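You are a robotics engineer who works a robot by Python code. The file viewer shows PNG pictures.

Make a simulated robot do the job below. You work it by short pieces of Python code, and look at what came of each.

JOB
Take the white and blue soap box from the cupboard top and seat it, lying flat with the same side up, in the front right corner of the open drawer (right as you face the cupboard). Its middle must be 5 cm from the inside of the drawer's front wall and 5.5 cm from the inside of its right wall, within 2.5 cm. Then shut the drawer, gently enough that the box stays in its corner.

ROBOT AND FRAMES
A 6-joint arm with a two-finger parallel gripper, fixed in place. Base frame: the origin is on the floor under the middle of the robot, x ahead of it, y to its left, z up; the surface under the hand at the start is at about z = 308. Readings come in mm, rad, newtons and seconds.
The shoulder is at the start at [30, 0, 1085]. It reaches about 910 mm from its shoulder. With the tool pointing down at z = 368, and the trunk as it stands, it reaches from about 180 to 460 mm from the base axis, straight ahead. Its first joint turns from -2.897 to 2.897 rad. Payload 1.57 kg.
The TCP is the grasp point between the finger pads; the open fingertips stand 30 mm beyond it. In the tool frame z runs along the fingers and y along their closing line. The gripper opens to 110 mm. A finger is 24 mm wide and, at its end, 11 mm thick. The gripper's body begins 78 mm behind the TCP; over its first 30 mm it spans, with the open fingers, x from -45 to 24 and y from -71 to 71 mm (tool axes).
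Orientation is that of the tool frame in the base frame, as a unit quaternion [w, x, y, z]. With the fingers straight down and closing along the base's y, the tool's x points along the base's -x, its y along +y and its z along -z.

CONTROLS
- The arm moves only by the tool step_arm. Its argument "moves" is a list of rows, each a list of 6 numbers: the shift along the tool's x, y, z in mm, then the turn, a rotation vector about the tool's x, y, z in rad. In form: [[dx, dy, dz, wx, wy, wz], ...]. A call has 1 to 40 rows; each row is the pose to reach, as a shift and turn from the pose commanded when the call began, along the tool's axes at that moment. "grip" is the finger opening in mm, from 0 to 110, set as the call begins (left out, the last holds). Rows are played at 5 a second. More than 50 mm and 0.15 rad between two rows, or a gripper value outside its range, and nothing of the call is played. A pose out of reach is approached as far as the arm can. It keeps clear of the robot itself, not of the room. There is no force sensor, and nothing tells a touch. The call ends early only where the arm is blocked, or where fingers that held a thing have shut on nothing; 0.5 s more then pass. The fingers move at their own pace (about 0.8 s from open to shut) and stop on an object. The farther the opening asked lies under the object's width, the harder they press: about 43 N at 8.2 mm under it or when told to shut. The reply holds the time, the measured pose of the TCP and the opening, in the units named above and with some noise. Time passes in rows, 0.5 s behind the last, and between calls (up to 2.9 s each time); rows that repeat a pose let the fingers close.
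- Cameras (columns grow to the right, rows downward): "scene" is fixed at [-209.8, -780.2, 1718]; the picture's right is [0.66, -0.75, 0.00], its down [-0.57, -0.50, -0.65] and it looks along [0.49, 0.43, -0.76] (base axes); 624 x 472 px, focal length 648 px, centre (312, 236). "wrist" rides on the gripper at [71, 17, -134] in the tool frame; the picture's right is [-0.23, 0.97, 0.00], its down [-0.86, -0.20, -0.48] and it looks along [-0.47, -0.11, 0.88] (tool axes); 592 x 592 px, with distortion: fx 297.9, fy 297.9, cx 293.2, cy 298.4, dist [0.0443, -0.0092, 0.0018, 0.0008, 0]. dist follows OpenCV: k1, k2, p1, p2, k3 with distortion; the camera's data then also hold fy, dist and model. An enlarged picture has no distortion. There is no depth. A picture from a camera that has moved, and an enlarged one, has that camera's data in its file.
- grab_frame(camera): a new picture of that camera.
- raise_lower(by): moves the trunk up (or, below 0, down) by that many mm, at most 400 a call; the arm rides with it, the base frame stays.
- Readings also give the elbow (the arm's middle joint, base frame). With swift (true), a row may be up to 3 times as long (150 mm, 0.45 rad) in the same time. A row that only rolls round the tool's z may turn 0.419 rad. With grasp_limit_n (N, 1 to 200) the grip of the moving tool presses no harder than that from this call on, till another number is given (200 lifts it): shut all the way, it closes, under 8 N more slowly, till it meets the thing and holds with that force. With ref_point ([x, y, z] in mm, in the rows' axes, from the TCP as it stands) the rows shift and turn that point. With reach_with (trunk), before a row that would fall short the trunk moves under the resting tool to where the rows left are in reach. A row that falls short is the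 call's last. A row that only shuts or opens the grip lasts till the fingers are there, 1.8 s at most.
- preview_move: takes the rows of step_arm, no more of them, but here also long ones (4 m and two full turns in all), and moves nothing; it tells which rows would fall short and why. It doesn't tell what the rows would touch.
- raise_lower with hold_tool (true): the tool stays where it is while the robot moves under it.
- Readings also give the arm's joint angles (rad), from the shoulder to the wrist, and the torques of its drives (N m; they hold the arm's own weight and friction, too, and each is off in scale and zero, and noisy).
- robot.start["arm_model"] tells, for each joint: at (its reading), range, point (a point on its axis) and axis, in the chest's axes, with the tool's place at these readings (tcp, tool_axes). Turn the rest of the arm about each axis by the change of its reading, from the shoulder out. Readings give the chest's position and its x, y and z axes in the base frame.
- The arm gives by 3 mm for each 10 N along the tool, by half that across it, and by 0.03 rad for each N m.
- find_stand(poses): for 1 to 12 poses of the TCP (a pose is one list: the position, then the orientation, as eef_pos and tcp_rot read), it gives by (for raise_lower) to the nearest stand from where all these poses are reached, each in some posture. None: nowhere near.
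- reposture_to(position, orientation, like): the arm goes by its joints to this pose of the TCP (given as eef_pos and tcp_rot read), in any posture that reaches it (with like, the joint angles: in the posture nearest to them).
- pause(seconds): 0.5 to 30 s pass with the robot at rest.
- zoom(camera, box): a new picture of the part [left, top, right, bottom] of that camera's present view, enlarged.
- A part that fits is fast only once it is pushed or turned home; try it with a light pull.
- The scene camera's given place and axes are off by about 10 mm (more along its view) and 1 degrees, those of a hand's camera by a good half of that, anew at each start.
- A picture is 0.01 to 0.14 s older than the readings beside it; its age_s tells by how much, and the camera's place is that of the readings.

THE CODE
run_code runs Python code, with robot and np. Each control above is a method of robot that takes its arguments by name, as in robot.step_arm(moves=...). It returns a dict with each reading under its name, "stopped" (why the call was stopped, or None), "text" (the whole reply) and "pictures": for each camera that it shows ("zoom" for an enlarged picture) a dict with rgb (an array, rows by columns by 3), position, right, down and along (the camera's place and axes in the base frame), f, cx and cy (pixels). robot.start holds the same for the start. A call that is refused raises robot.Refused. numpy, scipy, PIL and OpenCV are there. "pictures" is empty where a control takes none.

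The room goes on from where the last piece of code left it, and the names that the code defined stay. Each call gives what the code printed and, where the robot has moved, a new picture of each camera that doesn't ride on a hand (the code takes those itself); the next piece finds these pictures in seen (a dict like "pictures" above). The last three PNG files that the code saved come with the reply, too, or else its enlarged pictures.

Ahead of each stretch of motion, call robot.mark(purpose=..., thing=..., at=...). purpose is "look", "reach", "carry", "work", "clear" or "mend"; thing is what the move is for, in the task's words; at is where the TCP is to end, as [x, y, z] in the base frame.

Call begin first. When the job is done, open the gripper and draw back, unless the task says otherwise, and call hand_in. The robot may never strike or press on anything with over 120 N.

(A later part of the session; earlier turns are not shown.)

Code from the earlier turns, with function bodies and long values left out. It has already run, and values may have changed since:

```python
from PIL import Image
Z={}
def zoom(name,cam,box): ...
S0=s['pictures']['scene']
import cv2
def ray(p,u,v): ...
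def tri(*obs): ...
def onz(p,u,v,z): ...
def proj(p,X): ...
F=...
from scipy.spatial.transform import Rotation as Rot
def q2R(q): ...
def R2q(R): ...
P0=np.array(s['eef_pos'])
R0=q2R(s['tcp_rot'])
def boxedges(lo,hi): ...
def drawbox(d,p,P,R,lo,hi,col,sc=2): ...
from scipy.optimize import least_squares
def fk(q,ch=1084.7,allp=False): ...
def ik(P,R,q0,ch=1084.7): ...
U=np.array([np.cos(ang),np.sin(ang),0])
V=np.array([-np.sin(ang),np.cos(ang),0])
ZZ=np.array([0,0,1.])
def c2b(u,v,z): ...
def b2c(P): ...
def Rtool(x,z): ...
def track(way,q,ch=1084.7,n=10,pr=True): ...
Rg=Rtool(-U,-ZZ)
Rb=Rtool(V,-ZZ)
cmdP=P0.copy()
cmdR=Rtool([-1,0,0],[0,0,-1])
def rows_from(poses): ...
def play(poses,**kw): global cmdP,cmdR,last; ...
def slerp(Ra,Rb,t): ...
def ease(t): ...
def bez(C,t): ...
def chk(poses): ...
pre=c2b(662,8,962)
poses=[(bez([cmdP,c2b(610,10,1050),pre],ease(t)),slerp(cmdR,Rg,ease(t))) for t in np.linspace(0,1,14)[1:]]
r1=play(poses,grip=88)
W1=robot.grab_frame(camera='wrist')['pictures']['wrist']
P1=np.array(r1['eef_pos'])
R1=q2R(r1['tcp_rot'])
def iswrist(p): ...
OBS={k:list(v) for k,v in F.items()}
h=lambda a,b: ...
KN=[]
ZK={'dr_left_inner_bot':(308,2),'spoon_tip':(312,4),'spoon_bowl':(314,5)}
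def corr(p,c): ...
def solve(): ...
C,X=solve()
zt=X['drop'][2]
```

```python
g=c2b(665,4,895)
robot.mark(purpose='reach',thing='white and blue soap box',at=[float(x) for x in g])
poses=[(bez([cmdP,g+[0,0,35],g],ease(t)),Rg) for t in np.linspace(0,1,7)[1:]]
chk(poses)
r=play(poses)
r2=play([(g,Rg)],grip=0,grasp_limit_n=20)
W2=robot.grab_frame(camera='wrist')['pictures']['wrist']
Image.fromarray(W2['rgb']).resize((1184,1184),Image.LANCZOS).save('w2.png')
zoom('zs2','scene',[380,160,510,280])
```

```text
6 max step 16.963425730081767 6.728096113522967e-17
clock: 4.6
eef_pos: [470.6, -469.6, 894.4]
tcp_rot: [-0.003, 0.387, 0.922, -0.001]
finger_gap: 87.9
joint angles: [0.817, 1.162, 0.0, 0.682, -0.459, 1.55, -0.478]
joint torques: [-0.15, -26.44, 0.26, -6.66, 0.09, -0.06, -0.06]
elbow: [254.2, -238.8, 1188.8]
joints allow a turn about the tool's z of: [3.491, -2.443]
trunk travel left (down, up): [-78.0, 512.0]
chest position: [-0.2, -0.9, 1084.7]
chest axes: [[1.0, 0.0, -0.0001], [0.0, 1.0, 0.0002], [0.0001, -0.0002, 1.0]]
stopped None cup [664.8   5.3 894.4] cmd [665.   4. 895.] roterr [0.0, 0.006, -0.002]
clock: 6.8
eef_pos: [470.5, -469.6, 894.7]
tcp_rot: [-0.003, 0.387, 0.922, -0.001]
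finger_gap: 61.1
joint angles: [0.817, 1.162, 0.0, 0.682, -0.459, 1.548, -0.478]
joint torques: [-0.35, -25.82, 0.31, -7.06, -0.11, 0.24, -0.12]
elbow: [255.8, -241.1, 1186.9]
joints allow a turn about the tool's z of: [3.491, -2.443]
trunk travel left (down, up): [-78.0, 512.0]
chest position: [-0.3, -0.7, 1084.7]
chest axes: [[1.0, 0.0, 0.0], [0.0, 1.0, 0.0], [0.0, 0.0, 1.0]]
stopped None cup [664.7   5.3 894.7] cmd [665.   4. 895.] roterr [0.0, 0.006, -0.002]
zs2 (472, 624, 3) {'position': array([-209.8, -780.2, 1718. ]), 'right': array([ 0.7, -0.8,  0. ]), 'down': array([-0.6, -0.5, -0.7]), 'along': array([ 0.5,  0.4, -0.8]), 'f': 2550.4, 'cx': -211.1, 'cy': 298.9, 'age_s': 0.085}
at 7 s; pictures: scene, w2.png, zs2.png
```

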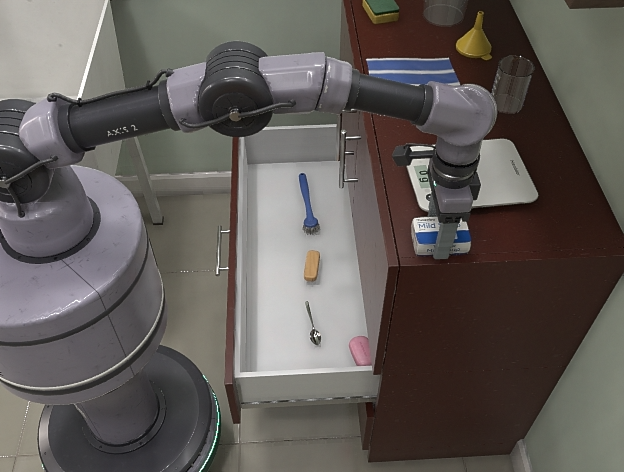

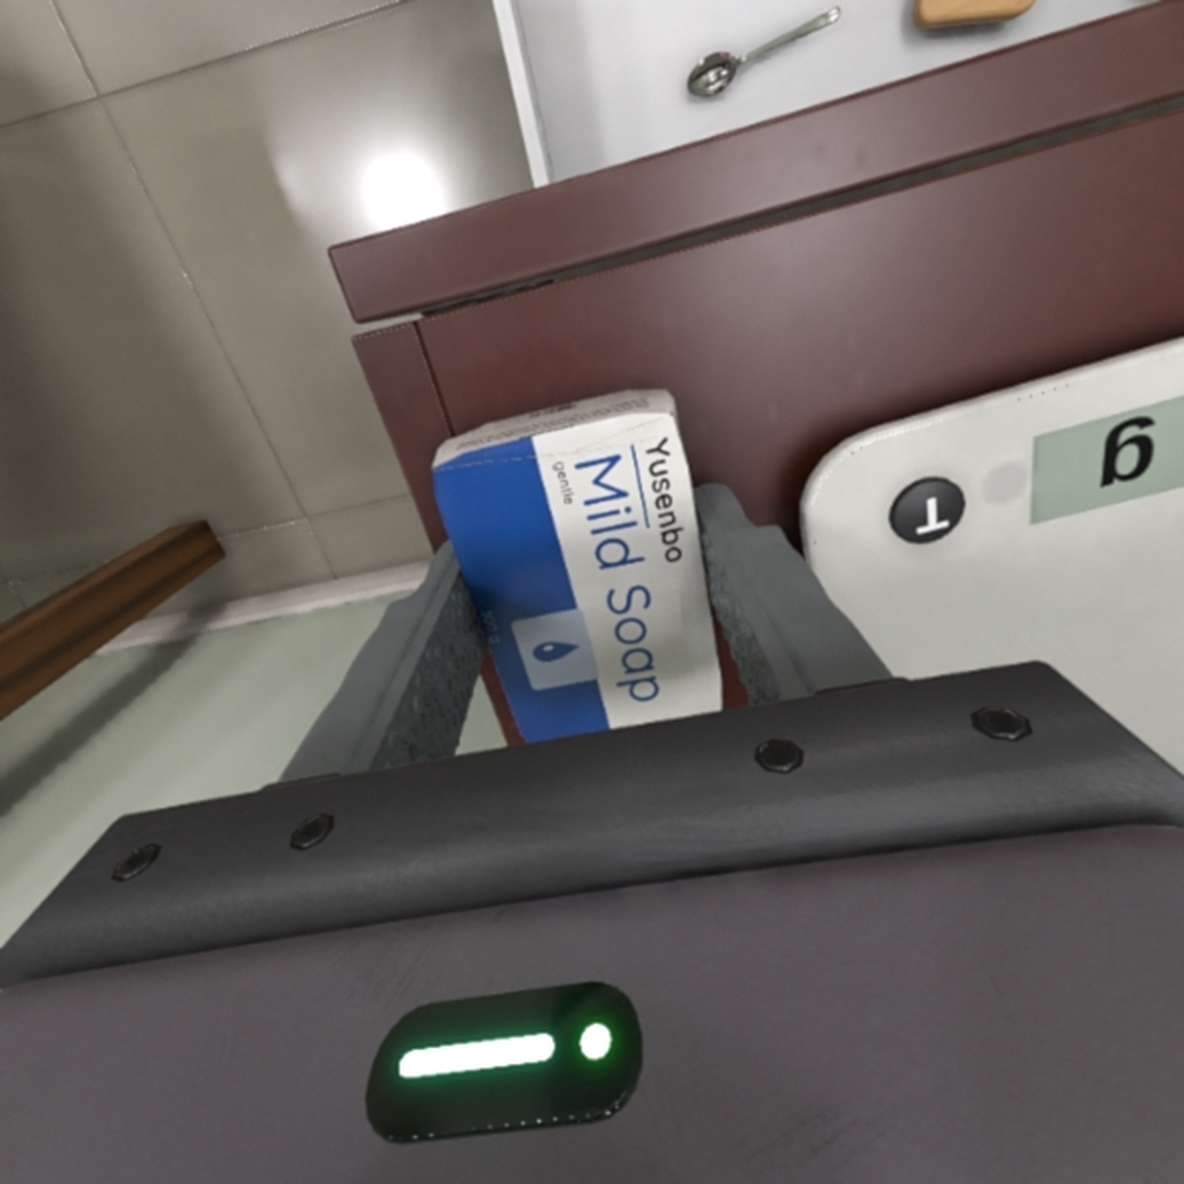

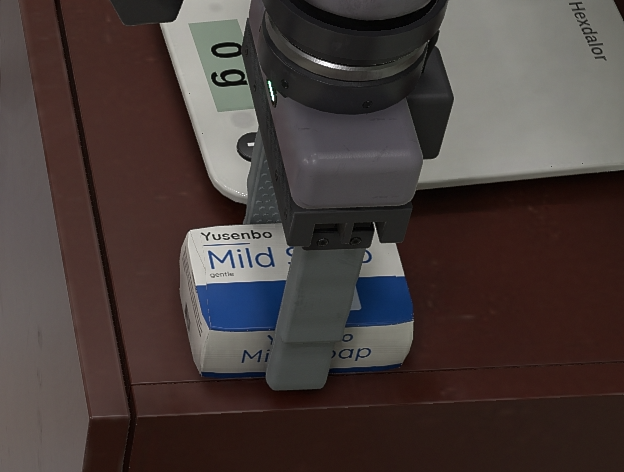

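```python
P2=np.array(r2['eef_pos']);R2=q2R(r2['tcp_rot'])
def path(Cs,n,prof=ease):
    tt=np.linspace(0,1,400);Q=np.array([bez(Cs,t) for t in tt])
    L=np.r_[0,np.cumsum(np.linalg.norm(np.diff(Q,axis=0),axis=1))]
    ss=np.array([prof(t) for t in np.linspace(0,1,n+1)[1:]])
    return [bez(Cs,np.interp(x*L[-1],L,tt)) for x in ss],ss
def trap(a=0.25,b=0.25):
    tt=np.linspace(0,1,1001);vv=np.minimum(1,np.minimum(tt/a,(1-tt)/b));cs=np.cumsum(vv);cs/=cs[-1]
    return lambda t: float(np.interp(t,tt,cs))
above=c2b(362,66,520)
Q,ss=path([g,g+[0,0,110],c2b(560,15,985),c2b(400,55,1010),c2b(375,66,800),above],22,trap())
carry=[(q,slerp(Rg,Rb,ease((x-0.06)/0.7))) for q,x in zip(Q,ss)]
chk(carry)
q=np.array(r2['joint angles'])
qe=track([(cmdP,cmdR)]+carry+[(c2b(352,61,345),Rb)],q,n=1)
print(robot.preview_move(moves=rows_from(carry+[(c2b(352,61,345),Rb)]))['text'])
def Rpush(u,v,tilt):
    d=c2b(u,v,0)-np.array([30,0,0]);d/=np.linalg.norm(d)
    return Rot.from_rotvec(np.cross(d,ZZ)*np.radians(tilt)).as_matrix()@Rb
way=[(c2b(352,61,345),Rb),(c2b(355,70,540),Rb),(c2b(235,260,540),Rpush(235,260,10)),(c2b(225,270,475),Rpush(225,270,12)),(c2b(400,270,475),Rpush(400,270,25)),(c2b(550,270,475),Rpush(550,270,38))]
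track(way,qe);
for z in (650,750,850): print(b2c(onz(corr(S0,C),165,305,z)))
```

```text
22 max step 41.958205476048654 0.21296974336513458
[664.9   4.  898.9] [0.82, 1.16, 0.0, 0.68, -0.46, 1.55, -0.48] 0.0 elb [ 349.7   12.5 1189.7] w5 [ 664.9    4.  1141.9]
[664.1   4.1 910.4] [0.82, 1.14, 0.0, 0.68, -0.47, 1.58, -0.49] 0.0 elb [ 347.9   12.6 1195. ] w5 [ 664.     4.1 1153.4]
[659.6   4.7 929. ] [0.82, 1.1, 0.0, 0.71, -0.48, 1.6, -0.5] 0.0 elb [ 342.9   13.  1209.1] w5 [ 659.5    4.7 1172. ]
[645.3   6.6 951.3] [0.82, 1.0, 0.0, 0.83, -0.46, 1.57, -0.48] 0.0 elb [ 329.6   14.1 1239.2] w5 [ 645.2    6.6 1194.3]
[616.2  11.2 968.6] [0.81, 0.86, 0.0, 1.04, -0.42, 1.47, -0.39] 0.0 elb [ 304.9   16.6 1280.9] w5 [ 616.2   11.2 1211.6]
[576.4  18.3 974.4] [0.8, 0.72, 0.0, 1.29, -0.38, 1.33, -0.24] 0.0 elb [ 274.2   20.  1319.3] w5 [ 576.3   18.3 1217.4]
[535.8  26.3 968.2] [0.78, 0.61, 0.0, 1.52, -0.33, 1.2, -0.03] 0.0 elb [ 246.7   23.6 1345.9] w5 [ 535.7   26.3 1211.2]
[498.1  34.2 951.9] [0.77, 0.53, 0.0, 1.71, -0.28, 1.06, 0.22] 0.0 elb [ 226.5   27.  1361.9] w5 [ 498.1   34.3 1194.9]
[465.5  41.5 926.6] [0.75, 0.5, 0.0, 1.86, -0.24, 0.91, 0.48] 0.0 elb [ 216.7   30.3 1368.9] w5 [ 465.5   41.6 1169.6]
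[439.1  47.8 894.8] [0.73, 0.5, 0.0, 1.99, -0.2, 0.76, 0.76] 0.0 elb [ 218.4   33.9 1367.6] w5 [ 439.    47.8 1137.8]
[418.6  52.8 858.5] [0.71, 0.55, 0.0, 2.07, -0.15, 0.6, 1.02] 0.0 elb [ 230.4   38.  1358.6] w5 [ 418.5   52.9 1101.5]
[403.   56.7 819.8] [0.7, 0.62, 0.0, 2.13, -0.11, 0.45, 1.26] 0.0 elb [ 249.9   42.6 1342.2] w5 [ 403.    56.8 1062.8]
[391.4  59.7 779.6] [0.69, 0.72, 0.0, 2.16, -0.08, 0.31, 1.45] 0.0 elb [ 273.4   47.6 1318.6] w5 [ 391.3   59.8 1022.6]
[382.6  61.9 738.6] [0.68, 0.83, 0.0, 2.15, -0.05, 0.18, 1.59] 0.0 elb [ 297.6   52.5 1288.8] w5 [382.6  62.  981.6]
[376.1  63.5 697.2] [0.67, 0.95, 0.0, 2.13, -0.02, 0.07, 1.67] 0.0 elb [ 319.7   57.  1254. ] w5 [376.1  63.6 940.2]
[371.2  64.7 655.6] [0.67, 1.08, 0.0, 2.08, 0.01, -0.01, 1.69] 0.0 elb [ 337.9   60.7 1215.7] w5 [371.2  64.8 898.6]
[367.6  65.4 614.8] [0.67, 1.2, 0.0, 2.01, 0.02, -0.07, 1.72] 0.0 elb [ 351.1   63.5 1176.2] w5 [367.6  65.5 857.8]
[365.2  65.8 580.6] [0.66, 1.3, 0.0, 1.94, 0.03, -0.11, 1.73] 0.0 elb [ 358.5   65.1 1142.4] w5 [365.2  65.9 823.6]
[363.7  65.9 554. ] [0.66, 1.37, 0.0, 1.88, 0.03, -0.13, 1.73] 0.0 elb [ 361.9   65.9 1115.9] w5 [363.7  66.  797. ]
[362.7  66.  535.1] [0.66, 1.43, 0.0, 1.83, 0.03, -0.13, 1.73] 0.0 elb [ 363.    66.2 1097. ] w5 [362.7  66.1 778.1]
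[362.2  66.  523.7] [0.66, 1.46, 0.0, 1.8, 0.03, -0.14, 1.74] 0.0 elb [ 363.2   66.3 1085.6] w5 [362.2  66.1 766.7]
[362.  66. 520.] [0.66, 1.47, 0.0, 1.79, 0.03, -0.14, 1.74] 0.0 elb [ 363.2   66.3 1081.9] w5 [362.   66.1 763. ]
[352.  61. 345.] [0.67, 2.01, 0.0, 1.12, -0.01, 0.01, 1.69] 0.0 elb [313.3  56.5 904.5] w5 [352.   61.1 588. ]
every row is in reach
[355.  70. 540.] [0.65, 1.42, 0.0, 1.86, 0.04, -0.16, 1.76] 0.0 elb [ 362.1   71.2 1101.8] w5 [355.   70.1 783. ]
[235. 260. 540.] [-0.05, 1.45, 0.0, 2.02, 0.15, -0.58, 2.56] 0.0 elb [ 251.3  278.4 1091.1] w5 [206.8 228.7 779.3]
[225. 270. 475.] [-0.09, 1.64, 0.0, 1.83, 0.16, -0.63, 2.62] 0.0 elb [ 236.4  284.2 1024.1] w5 [193.  231.  712.7]
[400. 270. 475.] [0.21, 1.67, 0.0, 1.54, 0.15, -0.59, 2.3] 0.0 elb [ 303.4  206.8 1013.9] w5 [314.1 213.7 695.3]
[550. 270. 475.] [0.35, 1.82, 0.0, 1.08, 0.12, -0.49, 2.13] 0.0 elb [314.1 159.2 965.4] w5 [414.6 206.4 666.5]
[159.5  47.2 650. ]
[183.  -23.1 750. ]
[206.6 -93.4 850. ]
at 7 s; pictures: scene
```

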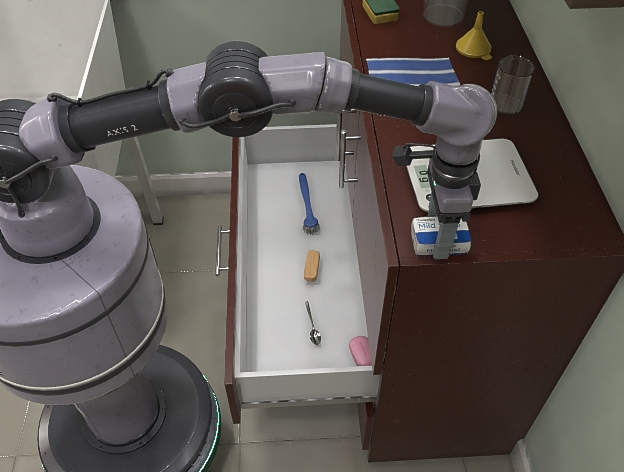

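```python
tr=trap(0.15,0.15)
carry=[(q,slerp(Rg,Rb,tr(np.clip((x-0.04)/0.82,0,1)))) for q,x in zip(Q,ss)]
chk(carry)
robot.mark(purpose='carry',thing='white and blue soap box',at=[float(x) for x in c2b(351,61,345)])
r3=play(carry)
W3=robot.grab_frame(camera='wrist')['pictures']['wrist']
Image.fromarray(W3['rgb']).resize((1184,1184),Image.LANCZOS).save('w3.png')
zoom('zs3','scene',[200,260,400,430])
```

```text
22 max step 41.958205476048654 0.1365850464584067
clock: 11.6
eef_pos: [300.4, -211.4, 519.7]
tcp_rot: [0.001, 0.925, 0.379, 0.0]
finger_gap: 60.6
joint angles: [0.661, 1.475, 0.0, 1.787, 0.044, -0.14, 1.73]
joint torques: [-0.55, -20.0, 0.22, -0.26, 0.05, -0.02, -0.14]
elbow: [300.4, -210.8, 1083.4]
joints allow a turn about the tool's z of: [1.222, -4.712]
trunk travel left (down, up): [-78.0, 512.0]
chest position: [-0.3, -0.7, 1084.7]
chest axes: [[1.0, 0.0, 0.0], [0.0, 1.0, 0.0], [0.0, 0.0, 1.0]]
stopped None cup [361.4  65.5 519.7] cmd [362.  66. 520.] roterr [-0.002, -0.001, -0.001]
zs3 (472, 624, 3) {'position': array([-209.8, -780.2, 1718. ]), 'right': array([ 0.7, -0.8,  0. ]), 'down': array([-0.6, -0.5, -0.7]), 'along': array([ 0.5,  0.4, -0.8]), 'f': 1800.3, 'cx': 345.3, 'cy': -66.6, 'age_s': 0.103}
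at 12 s; pictures: scene, w3.png, zs3.png
```

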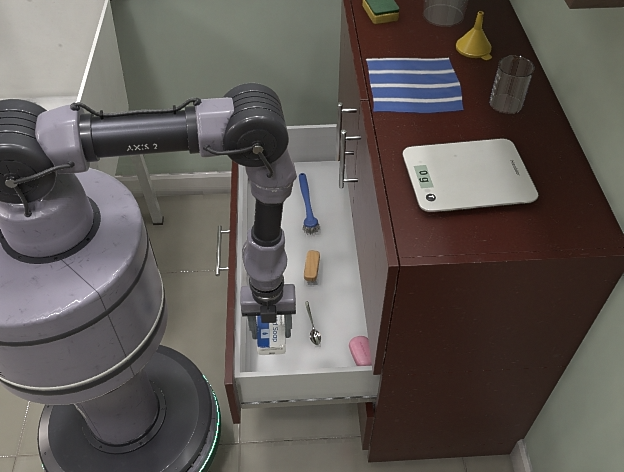

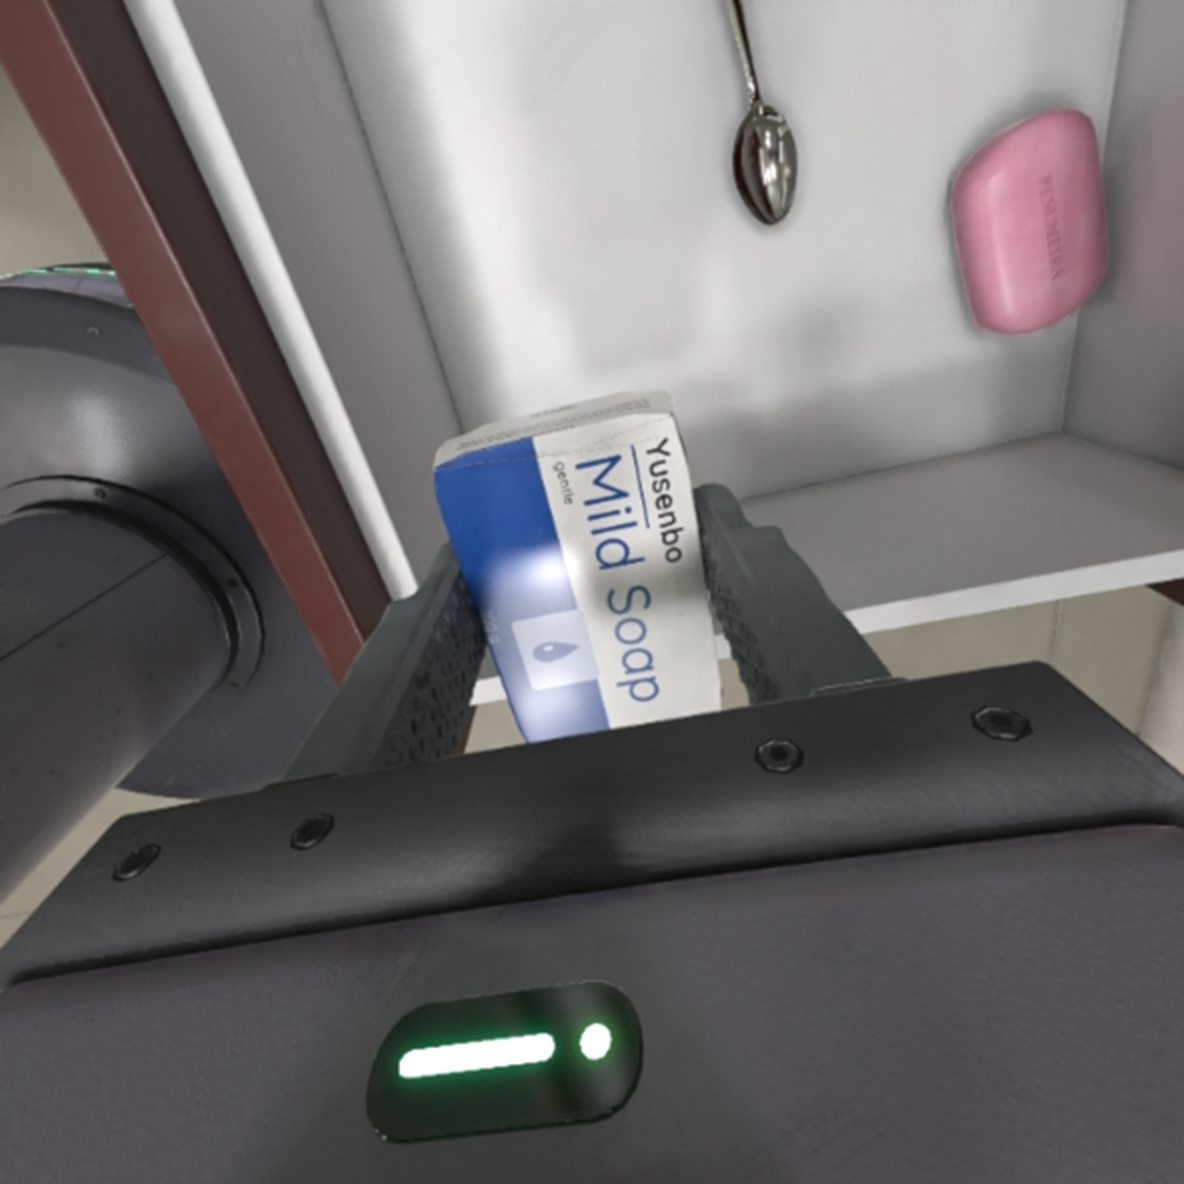

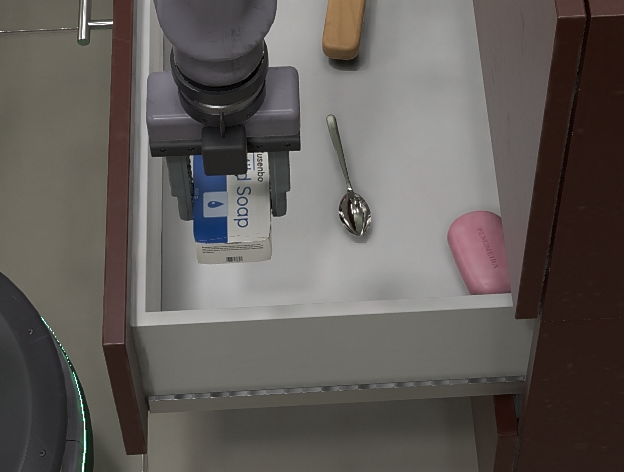

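```python
P3=np.array(r3['eef_pos']);R3=q2R(r3['tcp_rot'])
h2=lambda a,b:(W2,a/2-0.25,b/2-0.25);h3=lambda a,b:(W3,a/2-0.25,b/2-0.25)
OBS['T'].append(h2(927,510));OBS['door_top_corner_front'].append(h2(329,249));OBS['door_top_corner_back'].append(h2(355,322))
OBS['side_top_corner'].append(h2(352,338));OBS['seam'].append(h2(417,321));OBS['g_disp'].append(h2(1033,436));OBS['spoon_tip'].append(h2(840,12))
OBS['spoon_neck']=[(Z['zs_dr'],357,95),(Z['zw_dr'],332,440),h(724,86),h2(743,58),h3(756,98)]
OBS['spoon_end']=[(Z['zs_dr'],369,153),(Z['zw_dr'],286,419),h3(774,224)]
OBS['pinkP']=[(Z['zs_dr'],516,141),h3(1046,175)]
OBS['pinkA']=[(Z['zs_dr'],534,191),h3(1057,278)]
C,X=solve()
w3=corr(W3,C);zr=X['dr_inner_corner_top'][2]
print('front floor',[b2c(onz(w3,a/2,b/2,308)) for a,b in [(323,5),(390,200),(462,425)]])
print('front rim in',[b2c(onz(w3,a/2,b/2,zr)) for a,b in [(170,2),(297,300),(416,585)]])
print('right floor',[b2c(onz(w3,a/2,b/2,308)) for a,b in [(745,497),(1062,431)]])
print('right rim in',[b2c(onz(w3,a/2,b/2,zr)) for a,b in [(478,681),(843,611),(1180,551)]])
print('panel top',[b2c(onz(w3,a/2,b/2,X['dr_front_outer_top'][2])) for a,b in [(2,68),(335,680),(50,2),(363,640)]])
p=corr(Z['zs3'],C)
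def onv(p,a,b,v):
    o,d=ray(p,a,b);return o+d*(v-o@V)/(d@V)
print('housing',[b2c(onv(p,a,b,65.5-24)) for a,b in [(150,157),(300,149),(147,120),(299,112)]])
print('protr',[b2c(onv(p,a,b,65.5-45)) for a,b in [(204,175),(246,174)]])
print('box end',[b2c(onv(p,a,b,65.5-49)) for a,b in [(196,243),(270,239),(198,264),(270,260)]])
```

```text
[6.2801, 4.7989, -0.6312, -0.0031, -0.0065, -0.0011, -0.8707, 0.6358, 1.5787, 0.0075, -0.0013, -0.0108] 13.72622184579306
T [666.   93.5 877.8]
boxtop_back_left [712.9  33.4 890.8]
boxtop_front_left [626.4  32.7 889.6]
door_top_corner_front [574.5 -41.5 856.8]
door_top_corner_back [590.8 -41.9 856.5]
side_top_corner [594.2 -43.5 858.2]
dr_inner_corner_top [289.6  -0.  447.3]
dr_front_outer_top [260.9 -43.  479.1]
dr_front_inner_top [276.7 -43.2 479.1]
spoon_tip [446.5 273.9 309.5]
spoon_bowl [463.8 158.4 319.6]
h_right [221.  319.  384.3]
h_left [217.5 492.  376.6]
dr_left_inner_top [285.  810.6 445.4]
dr_left_inner_bot [285.9 810.5 307.4]
dr_front_left_outer [256.2 842.5 485.2]
drop [680.4  -9.8 892.2]
g_disp [652.7 118.3 876. ]
g_disp2 [648.3 177.3 877.1]
seam [593.8 -25.9 858.4]
spoon_neck [459.3 184.8 322.1]
spoon_end [466.8 137.3 312.9]
pinkP [572.  128.1 336.8]
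pinkA [581.5  86.6 337.9]
front floor [array([287.7, 255.8, 308. ]), array([289.5, 187. , 308. ]), array([289.4,  79.6, 308. ])]
front rim in [array([286.6, 216. , 447.3]), array([287.3, 148.8, 447.3]), array([287.9,  48.3, 447.3])]
right floor [array([441.8,   2.1, 308. ]), array([615.3,   1.8, 308. ])]
right rim in [array([297.5,  -0.5, 447.3]), array([448.1,   1.2, 447.3]), array([564.9,   1.4, 447.3])]
panel top [array([259. , 201.7, 479.1]), array([260.4,  32.2, 479.1]), array([276. , 208.9, 479.1]), array([276.5,  45.8, 479.1])]
housing [array([305.6,  41.5, 602.5]), array([416.1,  41.5, 603.7]), array([307.6,  41.5, 650. ]), array([416.5,  41.5, 651.1])]
protr [array([345.6,  20.5, 607.2]), array([376. ,  20.5, 605.9])]
box end [array([333.9,  16.5, 519.9]), array([390.3,  16.5, 520.4]), array([333.3,  16.5, 488.6]), array([389.2,  16.5, 489.3])]
at 12 s; pictures: none, as the robot has not moved
```

```python
Rb2=Rot.from_rotvec([0,0,np.radians(0.4)]).as_matrix()@Rb
pl=c2b(350,60,343.5)
Q,ss=path([cmdP,c2b(350,60,490),c2b(350,60,440),pl],11,trap(0.25,0.55))
poses=[(q,slerp(Rb,Rb2,min(1,2*x))) for q,x in zip(Q,ss)]
chk(poses)
robot.mark(purpose='carry',thing='white and blue soap box',at=[float(x) for x in pl])
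r4=play(poses)
W4=robot.grab_frame(camera='wrist')['pictures']['wrist']
Image.fromarray(W4['rgb']).resize((1184,1184),Image.LANCZOS).save('w4.png')
zoom('zs4','scene',[210,300,350,410])
```

```text
11 max step 26.955848786934265 0.002115550608478063
clock: 14.2
eef_pos: [289.5, -206.7, 343.4]
tcp_rot: [0.002, 0.924, 0.383, 0.001]
finger_gap: 60.6
joint angles: [0.672, 2.021, 0.0, 1.117, 0.065, 0.002, 1.616]
joint torques: [-0.45, -17.31, 0.08, -1.33, 0.08, -0.05, -0.11]
elbow: [258.6, -184.1, 907.2]
joints allow a turn about the tool's z of: [4.189, -6.283]
trunk travel left (down, up): [-78.0, 512.0]
chest position: [-0.2, -0.7, 1084.7]
chest axes: [[1.0, 0.0, -0.0001], [0.0, 1.0, 0.0], [0.0001, 0.0, 1.0]]
stopped None cup [350.4  61.  343.4] cmd [350.   60.  343.5] roterr [-0.003, -0.003, 0.0]
zs4 (472, 624, 3) {'position': array([-209.8, -780.2, 1718. ]), 'right': array([ 0.7, -0.8,  0. ]), 'down': array([-0.6, -0.5, -0.7]), 'along': array([ 0.5,  0.4, -0.8]), 'f': 2782.2, 'cx': 449.3, 'cy': -274.6, 'age_s': 0.037}
at 14 s; pictures: scene, w4.png, zs4.png
```

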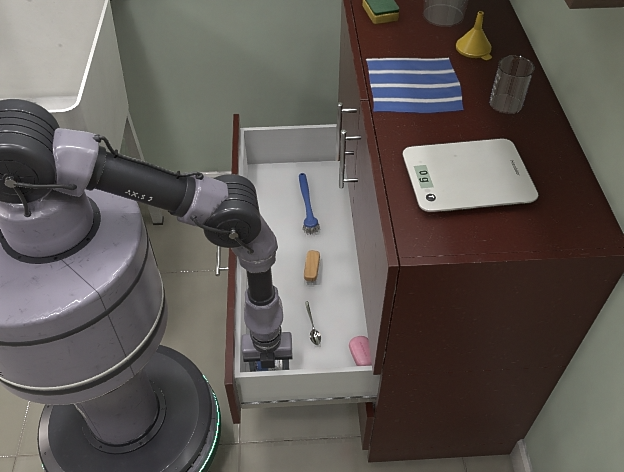

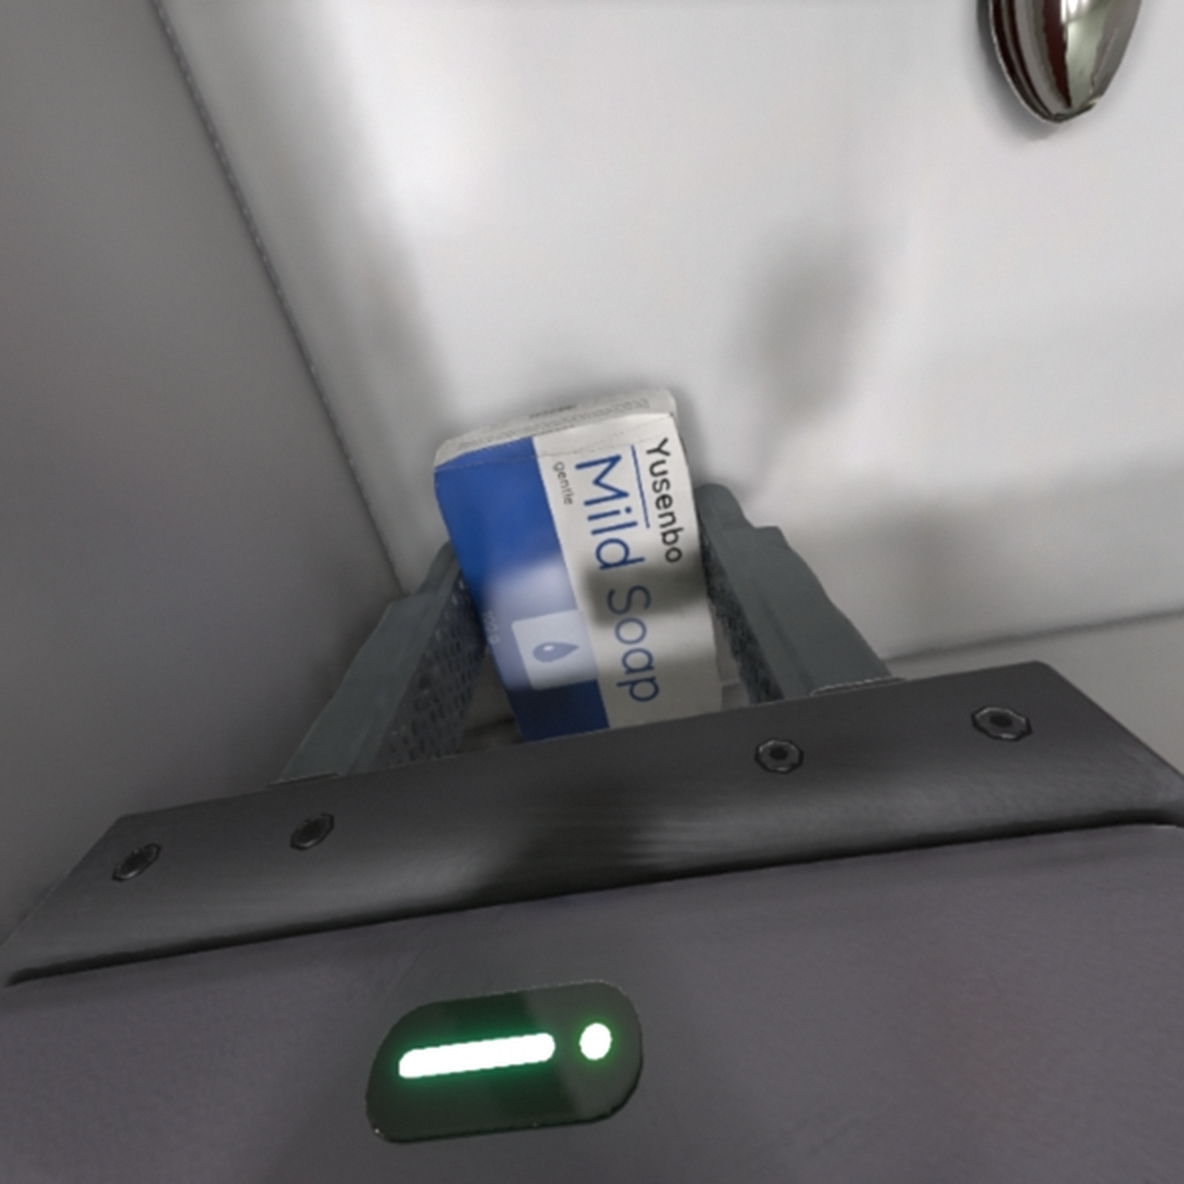

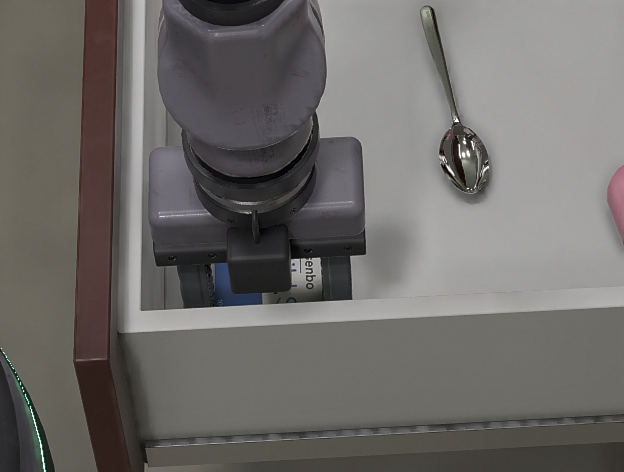

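```python
w4=corr(W4,C)
for z in (300,304,306,308,310):
    print(z,'front',[round(b2c(onz(w3,a/2,b/2,z))[0],1) for a,b in [(390,200),(462,425)]],[round(b2c(onz(w4,a/2,b/2,z))[0],1) for a,b in [(158,5),(312,370),(403,592)]],
      'right',[round(b2c(onz(w3,a/2,b/2,z))[1],1) for a,b in [(745,497),(1062,431)]],[round(b2c(onz(w4,a/2,b/2,z))[1],1) for a,b in [(890,660),(1180,610)]])
print(b2c(tri((w4,1058/2,123/2),(w3,774/2,224/2))[0]))
a=cv2.cvtColor(W3['rgb'],cv2.COLOR_RGB2GRAY)[205:275,270:345].astype(np.float32);b=cv2.cvtColor(W4['rgb'],cv2.COLOR_RGB2GRAY)[205:275,270:345].astype(np.float32);c_=cv2.cvtColor(W2['rgb'],cv2.COLOR_RGB2GRAY)[205:275,270:345].astype(np.float32)
print(cv2.phaseCorrelate(a,b),cv2.phaseCorrelate(c_,b))
```

```text
300 front [np.float64(287.5), np.float64(287.3)] [np.float64(284.9), np.float64(285.3), np.float64(285.2)] right [np.float64(-1.1), np.float64(-1.4)] [np.float64(-6.6), np.float64(-4.7)]
304 front [np.float64(288.5), np.float64(288.4)] [np.float64(286.7), np.float64(287.1), np.float64(287.1)] right [np.float64(0.5), np.float64(0.2)] [np.float64(-3.5), np.float64(-1.6)]
306 front [np.float64(289.0), np.float64(288.9)] [np.float64(287.7), np.float64(288.0), np.float64(288.0)] right [np.float64(1.3), np.float64(1.0)] [np.float64(-1.9), np.float64(-0.0)]
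308 front [np.float64(289.5), np.float64(289.4)] [np.float64(288.6), np.float64(288.9), np.float64(288.9)] right [np.float64(2.1), np.float64(1.8)] [np.float64(-0.3), np.float64(1.5)]
310 front [np.float64(290.0), np.float64(289.9)] [np.float64(289.5), np.float64(289.8), np.float64(289.8)] right [np.float64(2.8), np.float64(2.5)] [np.float64(1.2), np.float64(3.1)]
[466.1 137.  314.3]
((0.5112348601069172, -0.017850375581325295), 0.9811036828712181) ((0.5948502121100532, 0.15112528487787813), 0.9300522844879715)
at 14 s; pictures: none, as the robot has not moved
```

```python
up=c2b(353,72,500)
robot.mark(purpose='clear',thing='white and blue soap box',at=[float(x) for x in up])
r=play([(cmdP,cmdR)],grip=77)
Q,ss=path([cmdP,c2b(350,60,420),c2b(351,60,460),up],8,trap(0.45,0.3))
poses=[(q,Rb2) for q in Q];chk(poses)
r5=play(poses)
W5=robot.grab_frame(camera='wrist')['pictures']['wrist']
Image.fromarray(W5['rgb']).resize((1184,1184),Image.LANCZOS).save('w5.png')
zoom('zw5','wrist',[200,170,360,330])
```

```text
clock: 14.9
eef_pos: [289.6, -206.7, 343.4]
tcp_rot: [0.002, 0.924, 0.383, 0.001]
finger_gap: 76.9
joint angles: [0.672, 2.021, 0.0, 1.115, 0.065, 0.002, 1.616]
joint torques: [-0.22, -17.88, 0.16, -1.15, -0.02, -0.08, -0.08]
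elbow: [258.6, -184.1, 907.2]
joints allow a turn about the tool's z of: [4.189, -6.283]
trunk travel left (down, up): [-78.0, 512.0]
chest position: [-0.3, -0.7, 1084.7]
chest axes: [[1.0, 0.0, 0.0], [0.0, 1.0, 0.0], [0.0, 0.0, 1.0]]
stopped None cup [350.5  61.1 343.4] cmd [350.   60.  343.5] roterr [-0.003, -0.003, 0.0]
8 max step 31.510584871244305 0.0
clock: 16.9
eef_pos: [300.2, -199.9, 500.3]
tcp_rot: [0.001, 0.924, 0.383, 0.0]
finger_gap: 76.9
joint angles: [0.635, 1.534, 0.0, 1.752, 0.044, -0.166, 1.759]
joint torques: [-0.26, -18.98, 0.08, -0.64, -0.06, 0.0, -0.1]
elbow: [306.0, -204.9, 1061.8]
joints allow a turn about the tool's z of: [1.222, -4.712]
trunk travel left (down, up): [-78.0, 512.0]
chest position: [-0.3, -0.7, 1084.7]
chest axes: [[1.0, 0.0, 0.0], [0.0, 1.0, 0.0], [0.0, 0.0, 1.0]]
stopped None cup [353.1  73.4 500.3] cmd [353.  72. 500.] roterr [-0.002, -0.001, 0.0]
zw5 (592, 592, 3) {'position': array([ 362.5, -160.3,  633.1]), 'right': array([ 0.5, -0.8,  0. ]), 'down': array([-0.7, -0.5,  0.5]), 'along': array([-0.4, -0.3, -0.9]), 'f': 1106.6, 'cx': 344.6, 'cy': 474.4, 'age_s': 0.037}
at 17 s; pictures: scene, w5.png, zw5.png
```

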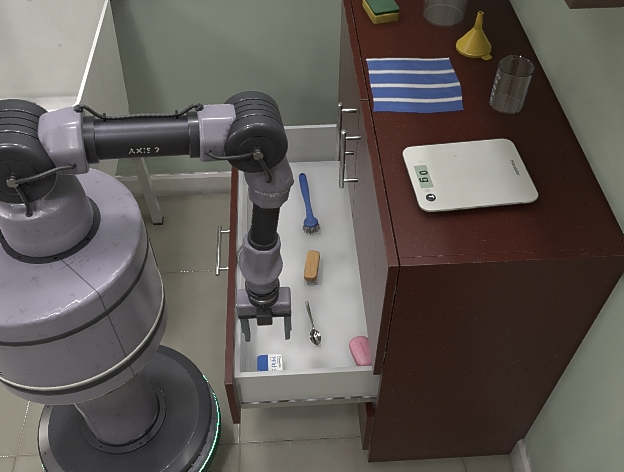

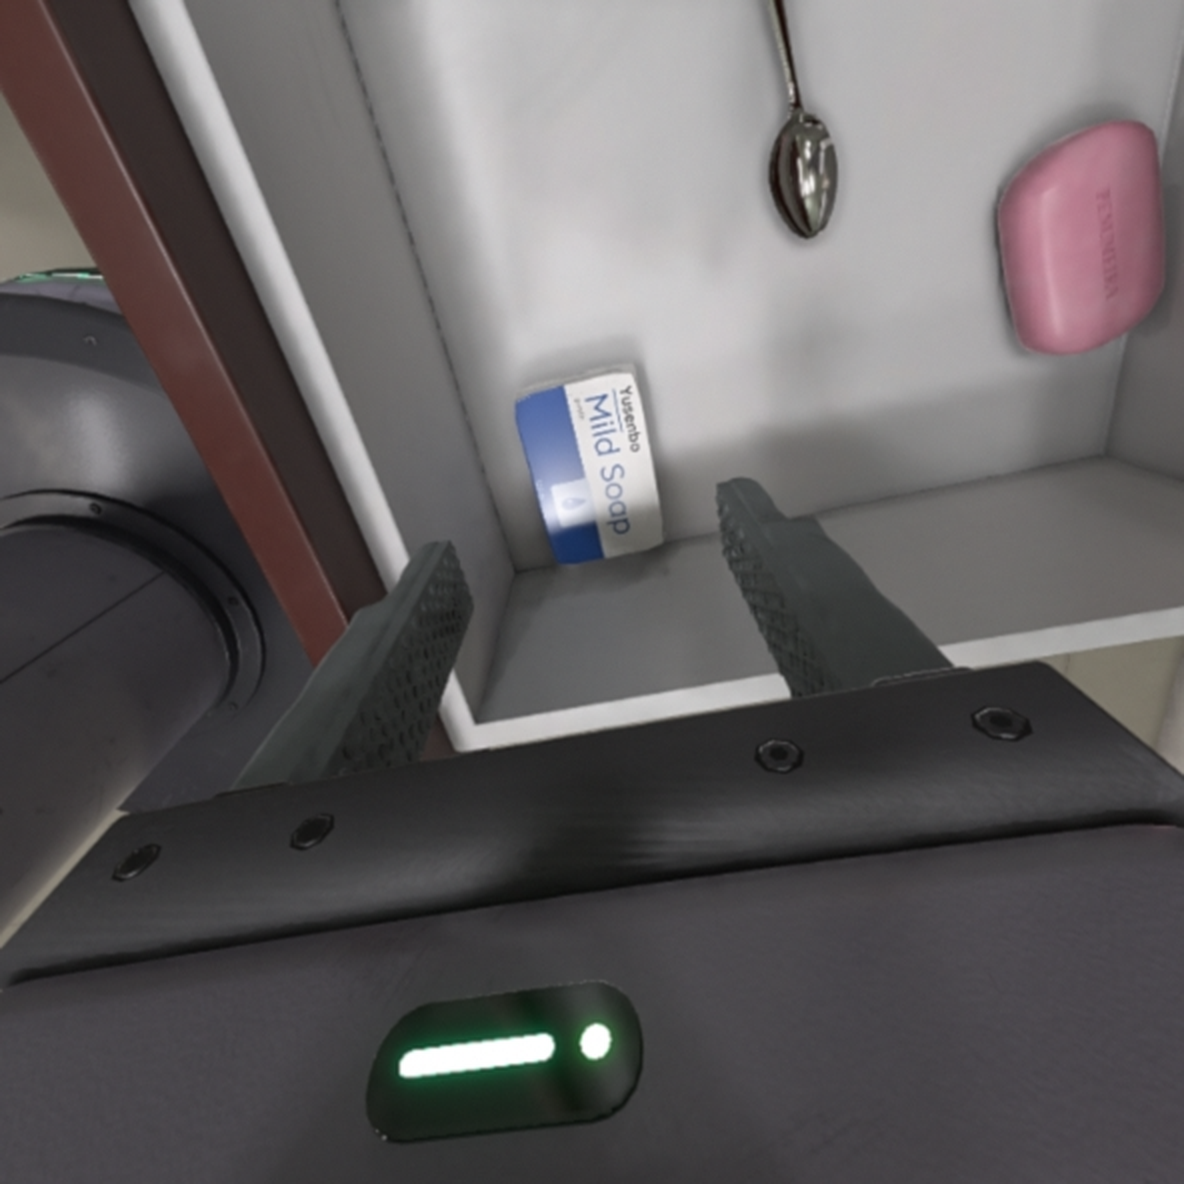

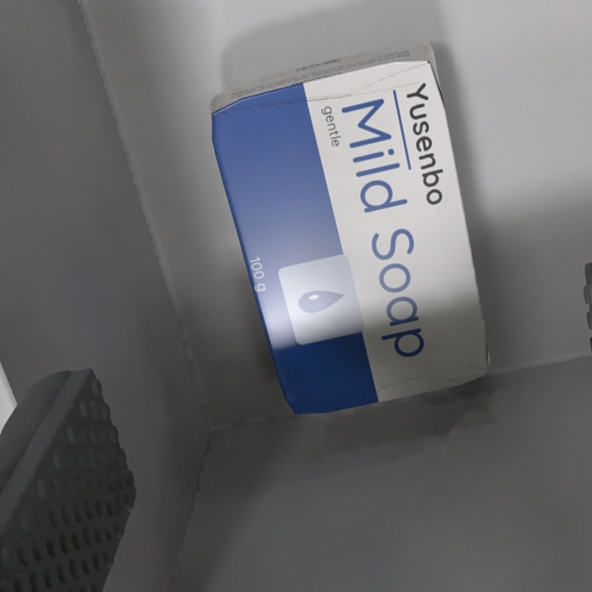

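```python
p=corr(Z['zw5'],C)
cs=np.array([b2c(onz(p,a,b,340.5)) for a,b in [(211,112),(434,60),(488,376),(294,415)]]);cn=b2c(onz(p,212,429,308))
print(cs,cs.mean(0),cn,'middle from corner',cs.mean(0)-cn)
# push planning: lowest/foremost fingertip edge placed at a given u
def tipcorners(R,gap=0): return np.array([R@np.array([x,y,30.]) for x in (-12,12) for y in (-11-gap/2,11+gap/2)])
def pushpose(uf,v,ztip,tilt):
    R=Rot.from_rotvec([0,0,np.radians(0.4)]).as_matrix()@Rpush(uf,v,tilt)
    tc=tipcorners(R);ctr=tc.mean(0)
    du=(tc@U).max()-ctr@U
    return c2b(uf-du,v,ztip)-ctr,R
vp=270;zp=445
tilt=lambda u: np.interp(u,[245,575],[20,38])
A=pushpose(243,vp,zp,20)
Q,ss=path([cmdP,c2b(352,90,570),c2b(300,230,580),c2b(200,255,590),A[0]+[0,0,55]-8*U,A[0]],13,trap(0.25,0.35))
appr=[(q,slerp(Rb2,A[1],tr(x))) for q,x in zip(Q,ss)];chk(appr)
push=[pushpose(u,vp,zp,tilt(u)) for u in np.linspace(243,575,8)[1:]]
track([(cmdP,cmdR)]+appr+push,np.array(r5['joint angles']),n=1)
print(robot.preview_move(moves=rows_from(appr+push))['text'])
body=np.array([[x,y,z] for x in (-24,24) for y in (-55,55) for z in (-78,-135)]+[[-45,y,z] for y in (-16,16) for z in (-85,-130)]+[[x,y,z] for x in (60,100) for y in (0,40) for z in (-125,-170)],float)
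for P,R in appr[2:]+push:
    B=b2c(P+body@R.T);T=b2c(P+tipcorners(R))
    print('tip',T.mean(0),'tipzmin',T[:,2].min().round(),'body umax',B[:,0].max().round(),'vmax',B[:,1].max().round(),'zmin',B[:,2].min().round())
p=corr(Z['zs_h'],C)
def onu(p,a,b,u):
    o,d=ray(p,a,b);return o+d*(u-o@U)/(d@U)
print('door handle feet',[b2c(onu(p,a,b,571)) for a,b in [(487,94),(479,200)]])
print('door top front edge',[b2c(onz(corr(W1,C),a/2,b/2,857)) for a,b in [(401,272),(800,160),(1180,46)]],b2c(onz(p,486,4,857)))
```

```text
[[321.9 101.5 340.5]
 [379.5 101.9 340.5]
 [379.8  14.8 340.5]
 [322.9  14.4 340.5]] [351.1  58.2 340.5] [290.7   0.5 308. ] middle from corner [60.4 57.6 32.5]
13 max step 35.91434381303002 0.04512809959907775
[352.8  73.7 505.3] [0.64, 1.52, 0.0, 1.77, 0.04, -0.17, 1.76] 0.0 elb [ 361.5   75.2 1067.1] w5 [352.7  73.7 748.3]
[350.7  81.8 519.7] [0.61, 1.47, 0.0, 1.82, 0.02, -0.18, 1.81] 0.0 elb [ 360.6   82.8 1081.3] w5 [349.7  80.7 762.6]
[343.3 101.3 537.7] [0.56, 1.42, 0.0, 1.89, -0.03, -0.23, 1.94] 0.0 elb [ 356.8  100.  1098.9] w5 [338.1  95.5 780.6]
[328.9 129.9 553.2] [0.48, 1.38, 0.0, 1.98, -0.05, -0.33, 2.09] 0.0 elb [ 348.6  126.3 1112.6] w5 [316.5 116.  795.5]
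[310.6 159.2 563. ] [0.39, 1.36, 0.0, 2.05, -0.03, -0.45, 2.21] 0.0 elb [ 336.6  156.7 1119.2] w5 [291.1 137.1 804.2]
[289.3 187.7 568.2] [0.28, 1.36, 0.0, 2.1, 0.03, -0.56, 2.33] 0.0 elb [ 320.2  189.9 1119.8] w5 [262.6 157.4 807.8]
[265.6 214.6 568. ] [0.16, 1.38, 0.0, 2.14, 0.09, -0.68, 2.45] 0.0 elb [ 298.1  225.1 1113.6] w5 [231.8 176.2 805.6]
[240.9 238.8 559. ] [0.03, 1.43, 0.0, 2.14, 0.17, -0.79, 2.56] 0.0 elb [ 270.3  259.8 1097.7] w5 [200.  192.4 794. ]
[223.4 255.4 535. ] [-0.07, 1.51, 0.0, 2.08, 0.24, -0.88, 2.65] 0.0 elb [ 245.6  282.9 1067.4] w5 [175.8 201.4 767.1]
[220.7 260.8 508.3] [-0.09, 1.6, 0.0, 2.0, 0.26, -0.93, 2.68] 0.0 elb [ 237.5  286.  1037.4] w5 [168.2 201.2 737.9]
[222.7 262.  488.7] [-0.09, 1.66, 0.0, 1.94, 0.26, -0.94, 2.68] 0.0 elb [ 236.1  282.9 1017.8] w5 [168.3 200.3 717.3]
[224.5 262.3 477. ] [-0.09, 1.69, 0.0, 1.9, 0.26, -0.93, 2.68] 0.0 elb [ 235.9  280.  1006.9] w5 [169.6 200.  705.4]
[225.1 262.3 473.2] [-0.08, 1.7, 0.0, 1.88, 0.26, -0.92, 2.67] 0.0 elb [ 235.9  278.9 1003.4] w5 [170.2 200.  701.6]
[271.  262.2 472.7] [0.02, 1.7, 0.0, 1.82, 0.25, -0.89, 2.56] 0.0 elb [ 261.6  255.8 1005.5] w5 [203.1 198.8 697.3]
[316.9 262.1 472.2] [0.1, 1.69, 0.0, 1.74, 0.23, -0.85, 2.47] 0.0 elb [ 280.8  234.6 1006. ] w5 [236.4 198.  692.3]
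[363.  262.1 471.6] [0.18, 1.7, 0.0, 1.65, 0.22, -0.8, 2.38] 0.0 elb [ 294.9  215.5 1004.3] w5 [270.3 197.9 686.8]
[409.1 262.1 470.9] [0.23, 1.71, 0.0, 1.54, 0.2, -0.75, 2.31] 0.0 elb [304.9 198.3 999.8] w5 [304.8 198.2 680.9]
[455.4 262.2 470.2] [0.28, 1.74, 0.0, 1.42, 0.18, -0.68, 2.24] 0.0 elb [311.5 182.9 991.6] w5 [340.  198.7 674.4]
[501.7 262.2 469.4] [0.33, 1.78, 0.0, 1.26, 0.16, -0.6, 2.18] 0.0 elb [314.6 168.8 979. ] w5 [375.7 199.4 667.5]
[548.1 262.3 468.6] [0.36, 1.83, 0.0, 1.08, 0.13, -0.5, 2.12] 0.0 elb [313.7 155.3 960.2] w5 [412.  200.2 660.1]
every row is in reach
tip [343.9 102.  507.7] tipzmin 507.0 body umax 397.0 vmax 199.0 zmin 614.0
tip [330.4 131.6 523.3] tipzmin 522.0 body umax 380.0 vmax 223.0 zmin 627.0
tip [313.  161.9 533.3] tipzmin 531.0 body umax 359.0 vmax 247.0 zmin 634.0
tip [292.6 191.4 538.6] tipzmin 536.0 body umax 336.0 vmax 271.0 zmin 636.0
tip [269.8 219.3 538.7] tipzmin 535.0 body umax 310.0 vmax 294.0 zmin 633.0
tip [245.9 244.5 530. ] tipzmin 526.0 body umax 283.0 vmax 313.0 zmin 621.0
tip [229.2 262.1 506.4] tipzmin 502.0 body umax 263.0 vmax 325.0 zmin 593.0
tip [227.2 268.1 479.9] tipzmin 475.0 body umax 258.0 vmax 327.0 zmin 564.0
tip [229.5 269.7 460.5] tipzmin 455.0 body umax 260.0 vmax 327.0 zmin 544.0
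tip [231.3 270.  448.9] tipzmin 443.0 body umax 261.0 vmax 327.0 zmin 532.0
tip [231.9 270.  445. ] tipzmin 439.0 body umax 262.0 vmax 327.0 zmin 528.0
tip [279.3 270.  445. ] tipzmin 439.0 body umax 303.0 vmax 326.0 zmin 523.0
tip [326.9 270.  445. ] tipzmin 438.0 body umax 344.0 vmax 325.0 zmin 518.0
tip [374.4 270.  445. ] tipzmin 438.0 body umax 385.0 vmax 325.0 zmin 513.0
tip [422. 270. 445.] tipzmin 437.0 body umax 427.0 vmax 325.0 zmin 508.0
tip [469.6 270.  445. ] tipzmin 437.0 body umax 468.0 vmax 326.0 zmin 503.0
tip [517.2 270.  445. ] tipzmin 436.0 body umax 510.0 vmax 326.0 zmin 498.0
tip [564.9 270.  445. ] tipzmin 436.0 body umax 552.0 vmax 327.0 zmin 493.0
door handle feet [array([571. , 353.6, 796.9]), array([571. , 358.2, 664.7])]
door top front edge [array([574.8, -41.3, 857. ]), array([574.1,  95.7, 857. ]), array([572.9, 204.1, 857. ])] [571.8 400.1 857. ]
at 17 s; pictures: scene
```

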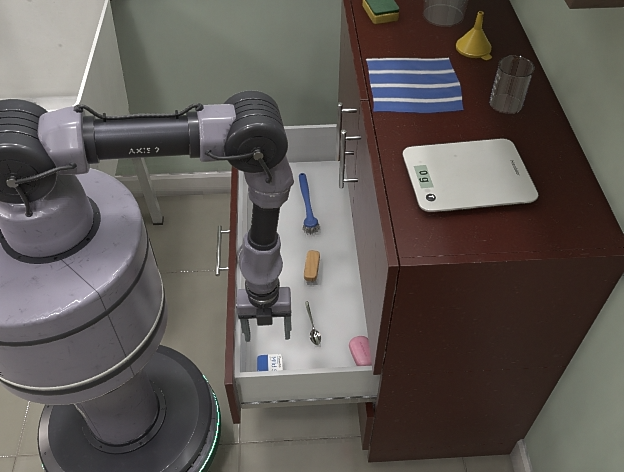

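```python
vp=280;zp=448
tilt=lambda u: np.interp(u,[245,573],[12,40])
A=pushpose(246,vp,zp,tilt(246))
Q,ss=path([cmdP,c2b(352,90,560),c2b(300,240,565),c2b(205,268,580),A[0]+[0,0,50]-10*U,A[0]],12,trap(0.25,0.35))
appr=[(q,slerp(Rb2,A[1],tr(x))) for q,x in zip(Q,ss)];chk(appr)
for P,R in appr:
    T=b2c(P+tipcorners(R))
    assert T[:,2].min()>497 or T[:,0].max()<249 or T[:,0].min()>335, T
print(robot.preview_move(moves=rows_from(appr))['text'])
robot.mark(purpose='reach',thing='drawer front',at=[float(x) for x in A[0]])
r6=play(appr,grip=0,grasp_limit_n=200)
if r6['stopped'] is None and np.linalg.norm(np.array(r6['eef_pos'])-cmdP)<5:
    W6=robot.grab_frame(camera='wrist')['pictures']['wrist'];Image.fromarray(W6['rgb']).save('w6.png')
    robot.mark(purpose='work',thing='drawer',at=[float(x) for x in pushpose(573,vp,zp,40)[0]])
    pf=trap(0.4,0.2)
    us=[246+(480-246)*pf(t) for t in np.linspace(0,1,23)[1:]]
    push=[pushpose(u,vp,zp,tilt(u)) for u in us];chk(push)
    r7=play(push)
    W7=robot.grab_frame(camera='wrist')['pictures']['wrist']
    Image.fromarray(W7['rgb']).resize((1184,1184),Image.LANCZOS).save('w7.png')
    zoom('zs7','scene',[250,250,430,420])
```

```text
12 max step 37.84003604095489 0.029541936338156417
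every row is in reach
clock: 19.6
eef_pos: [357.8, 30.3, 477.6]
tcp_rot: [0.032, 0.918, 0.382, 0.098]
finger_gap: 0.0
joint angles: [-0.096, 1.628, 0.0, 1.819, 0.157, -0.592, 2.594]
joint torques: [-0.16, -17.99, 0.22, 0.78, 0.07, -0.29, -0.09]
elbow: [368.6, 36.3, 1028.8]
joints allow a turn about the tool's z of: [0.349, -5.585]
trunk travel left (down, up): [-78.0, 512.0]
chest position: [-0.3, -0.6, 1084.7]
chest axes: [[1.0, 0.0, 0.0], [0.0, 1.0, -0.0001], [0.0, 0.0001, 1.0]]
stopped None cup [229.7 276.  477.6] cmd [230.8 275.2 477.3] roterr [0.001, 0.004, 0.003]
22 max step 14.621137371261819 0.024073797730503315
clock: 24.7
eef_pos: [512.2, -132.2, 473.0]
tcp_rot: [0.17, 0.889, 0.366, 0.216]
finger_gap: 0.0
joint angles: [0.265, 1.728, 0.0, 1.407, 0.173, -0.635, 2.248]
joint torques: [0.95, -23.6, 0.14, -4.51, 0.26, -1.47, -0.18]
elbow: [351.5, -88.1, 995.5]
joints allow a turn about the tool's z of: [0.698, -5.236]
trunk travel left (down, up): [-78.0, 512.0]
chest position: [-0.4, -0.5, 1084.7]
chest axes: [[1.0, 0.0, 0.0001], [0.0, 1.0, -0.0002], [-0.0001, 0.0002, 1.0]]
stopped None cup [453.8 271.9 473. ] cmd [455.6 272.1 473.4] roterr [0.001, 0.002, -0.004]
zs7 (472, 624, 3) {'position': array([-209.8, -780.2, 1718. ]), 'right': array([ 0.7, -0.8,  0. ]), 'down': array([-0.6, -0.5, -0.7]), 'along': array([ 0.5,  0.4, -0.8]), 'f': 1800.3, 'cx': 234.3, 'cy': -38.9, 'age_s': 0.075}
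at 25 s; pictures: scene, w6.png, w7.png, zs7.png
```

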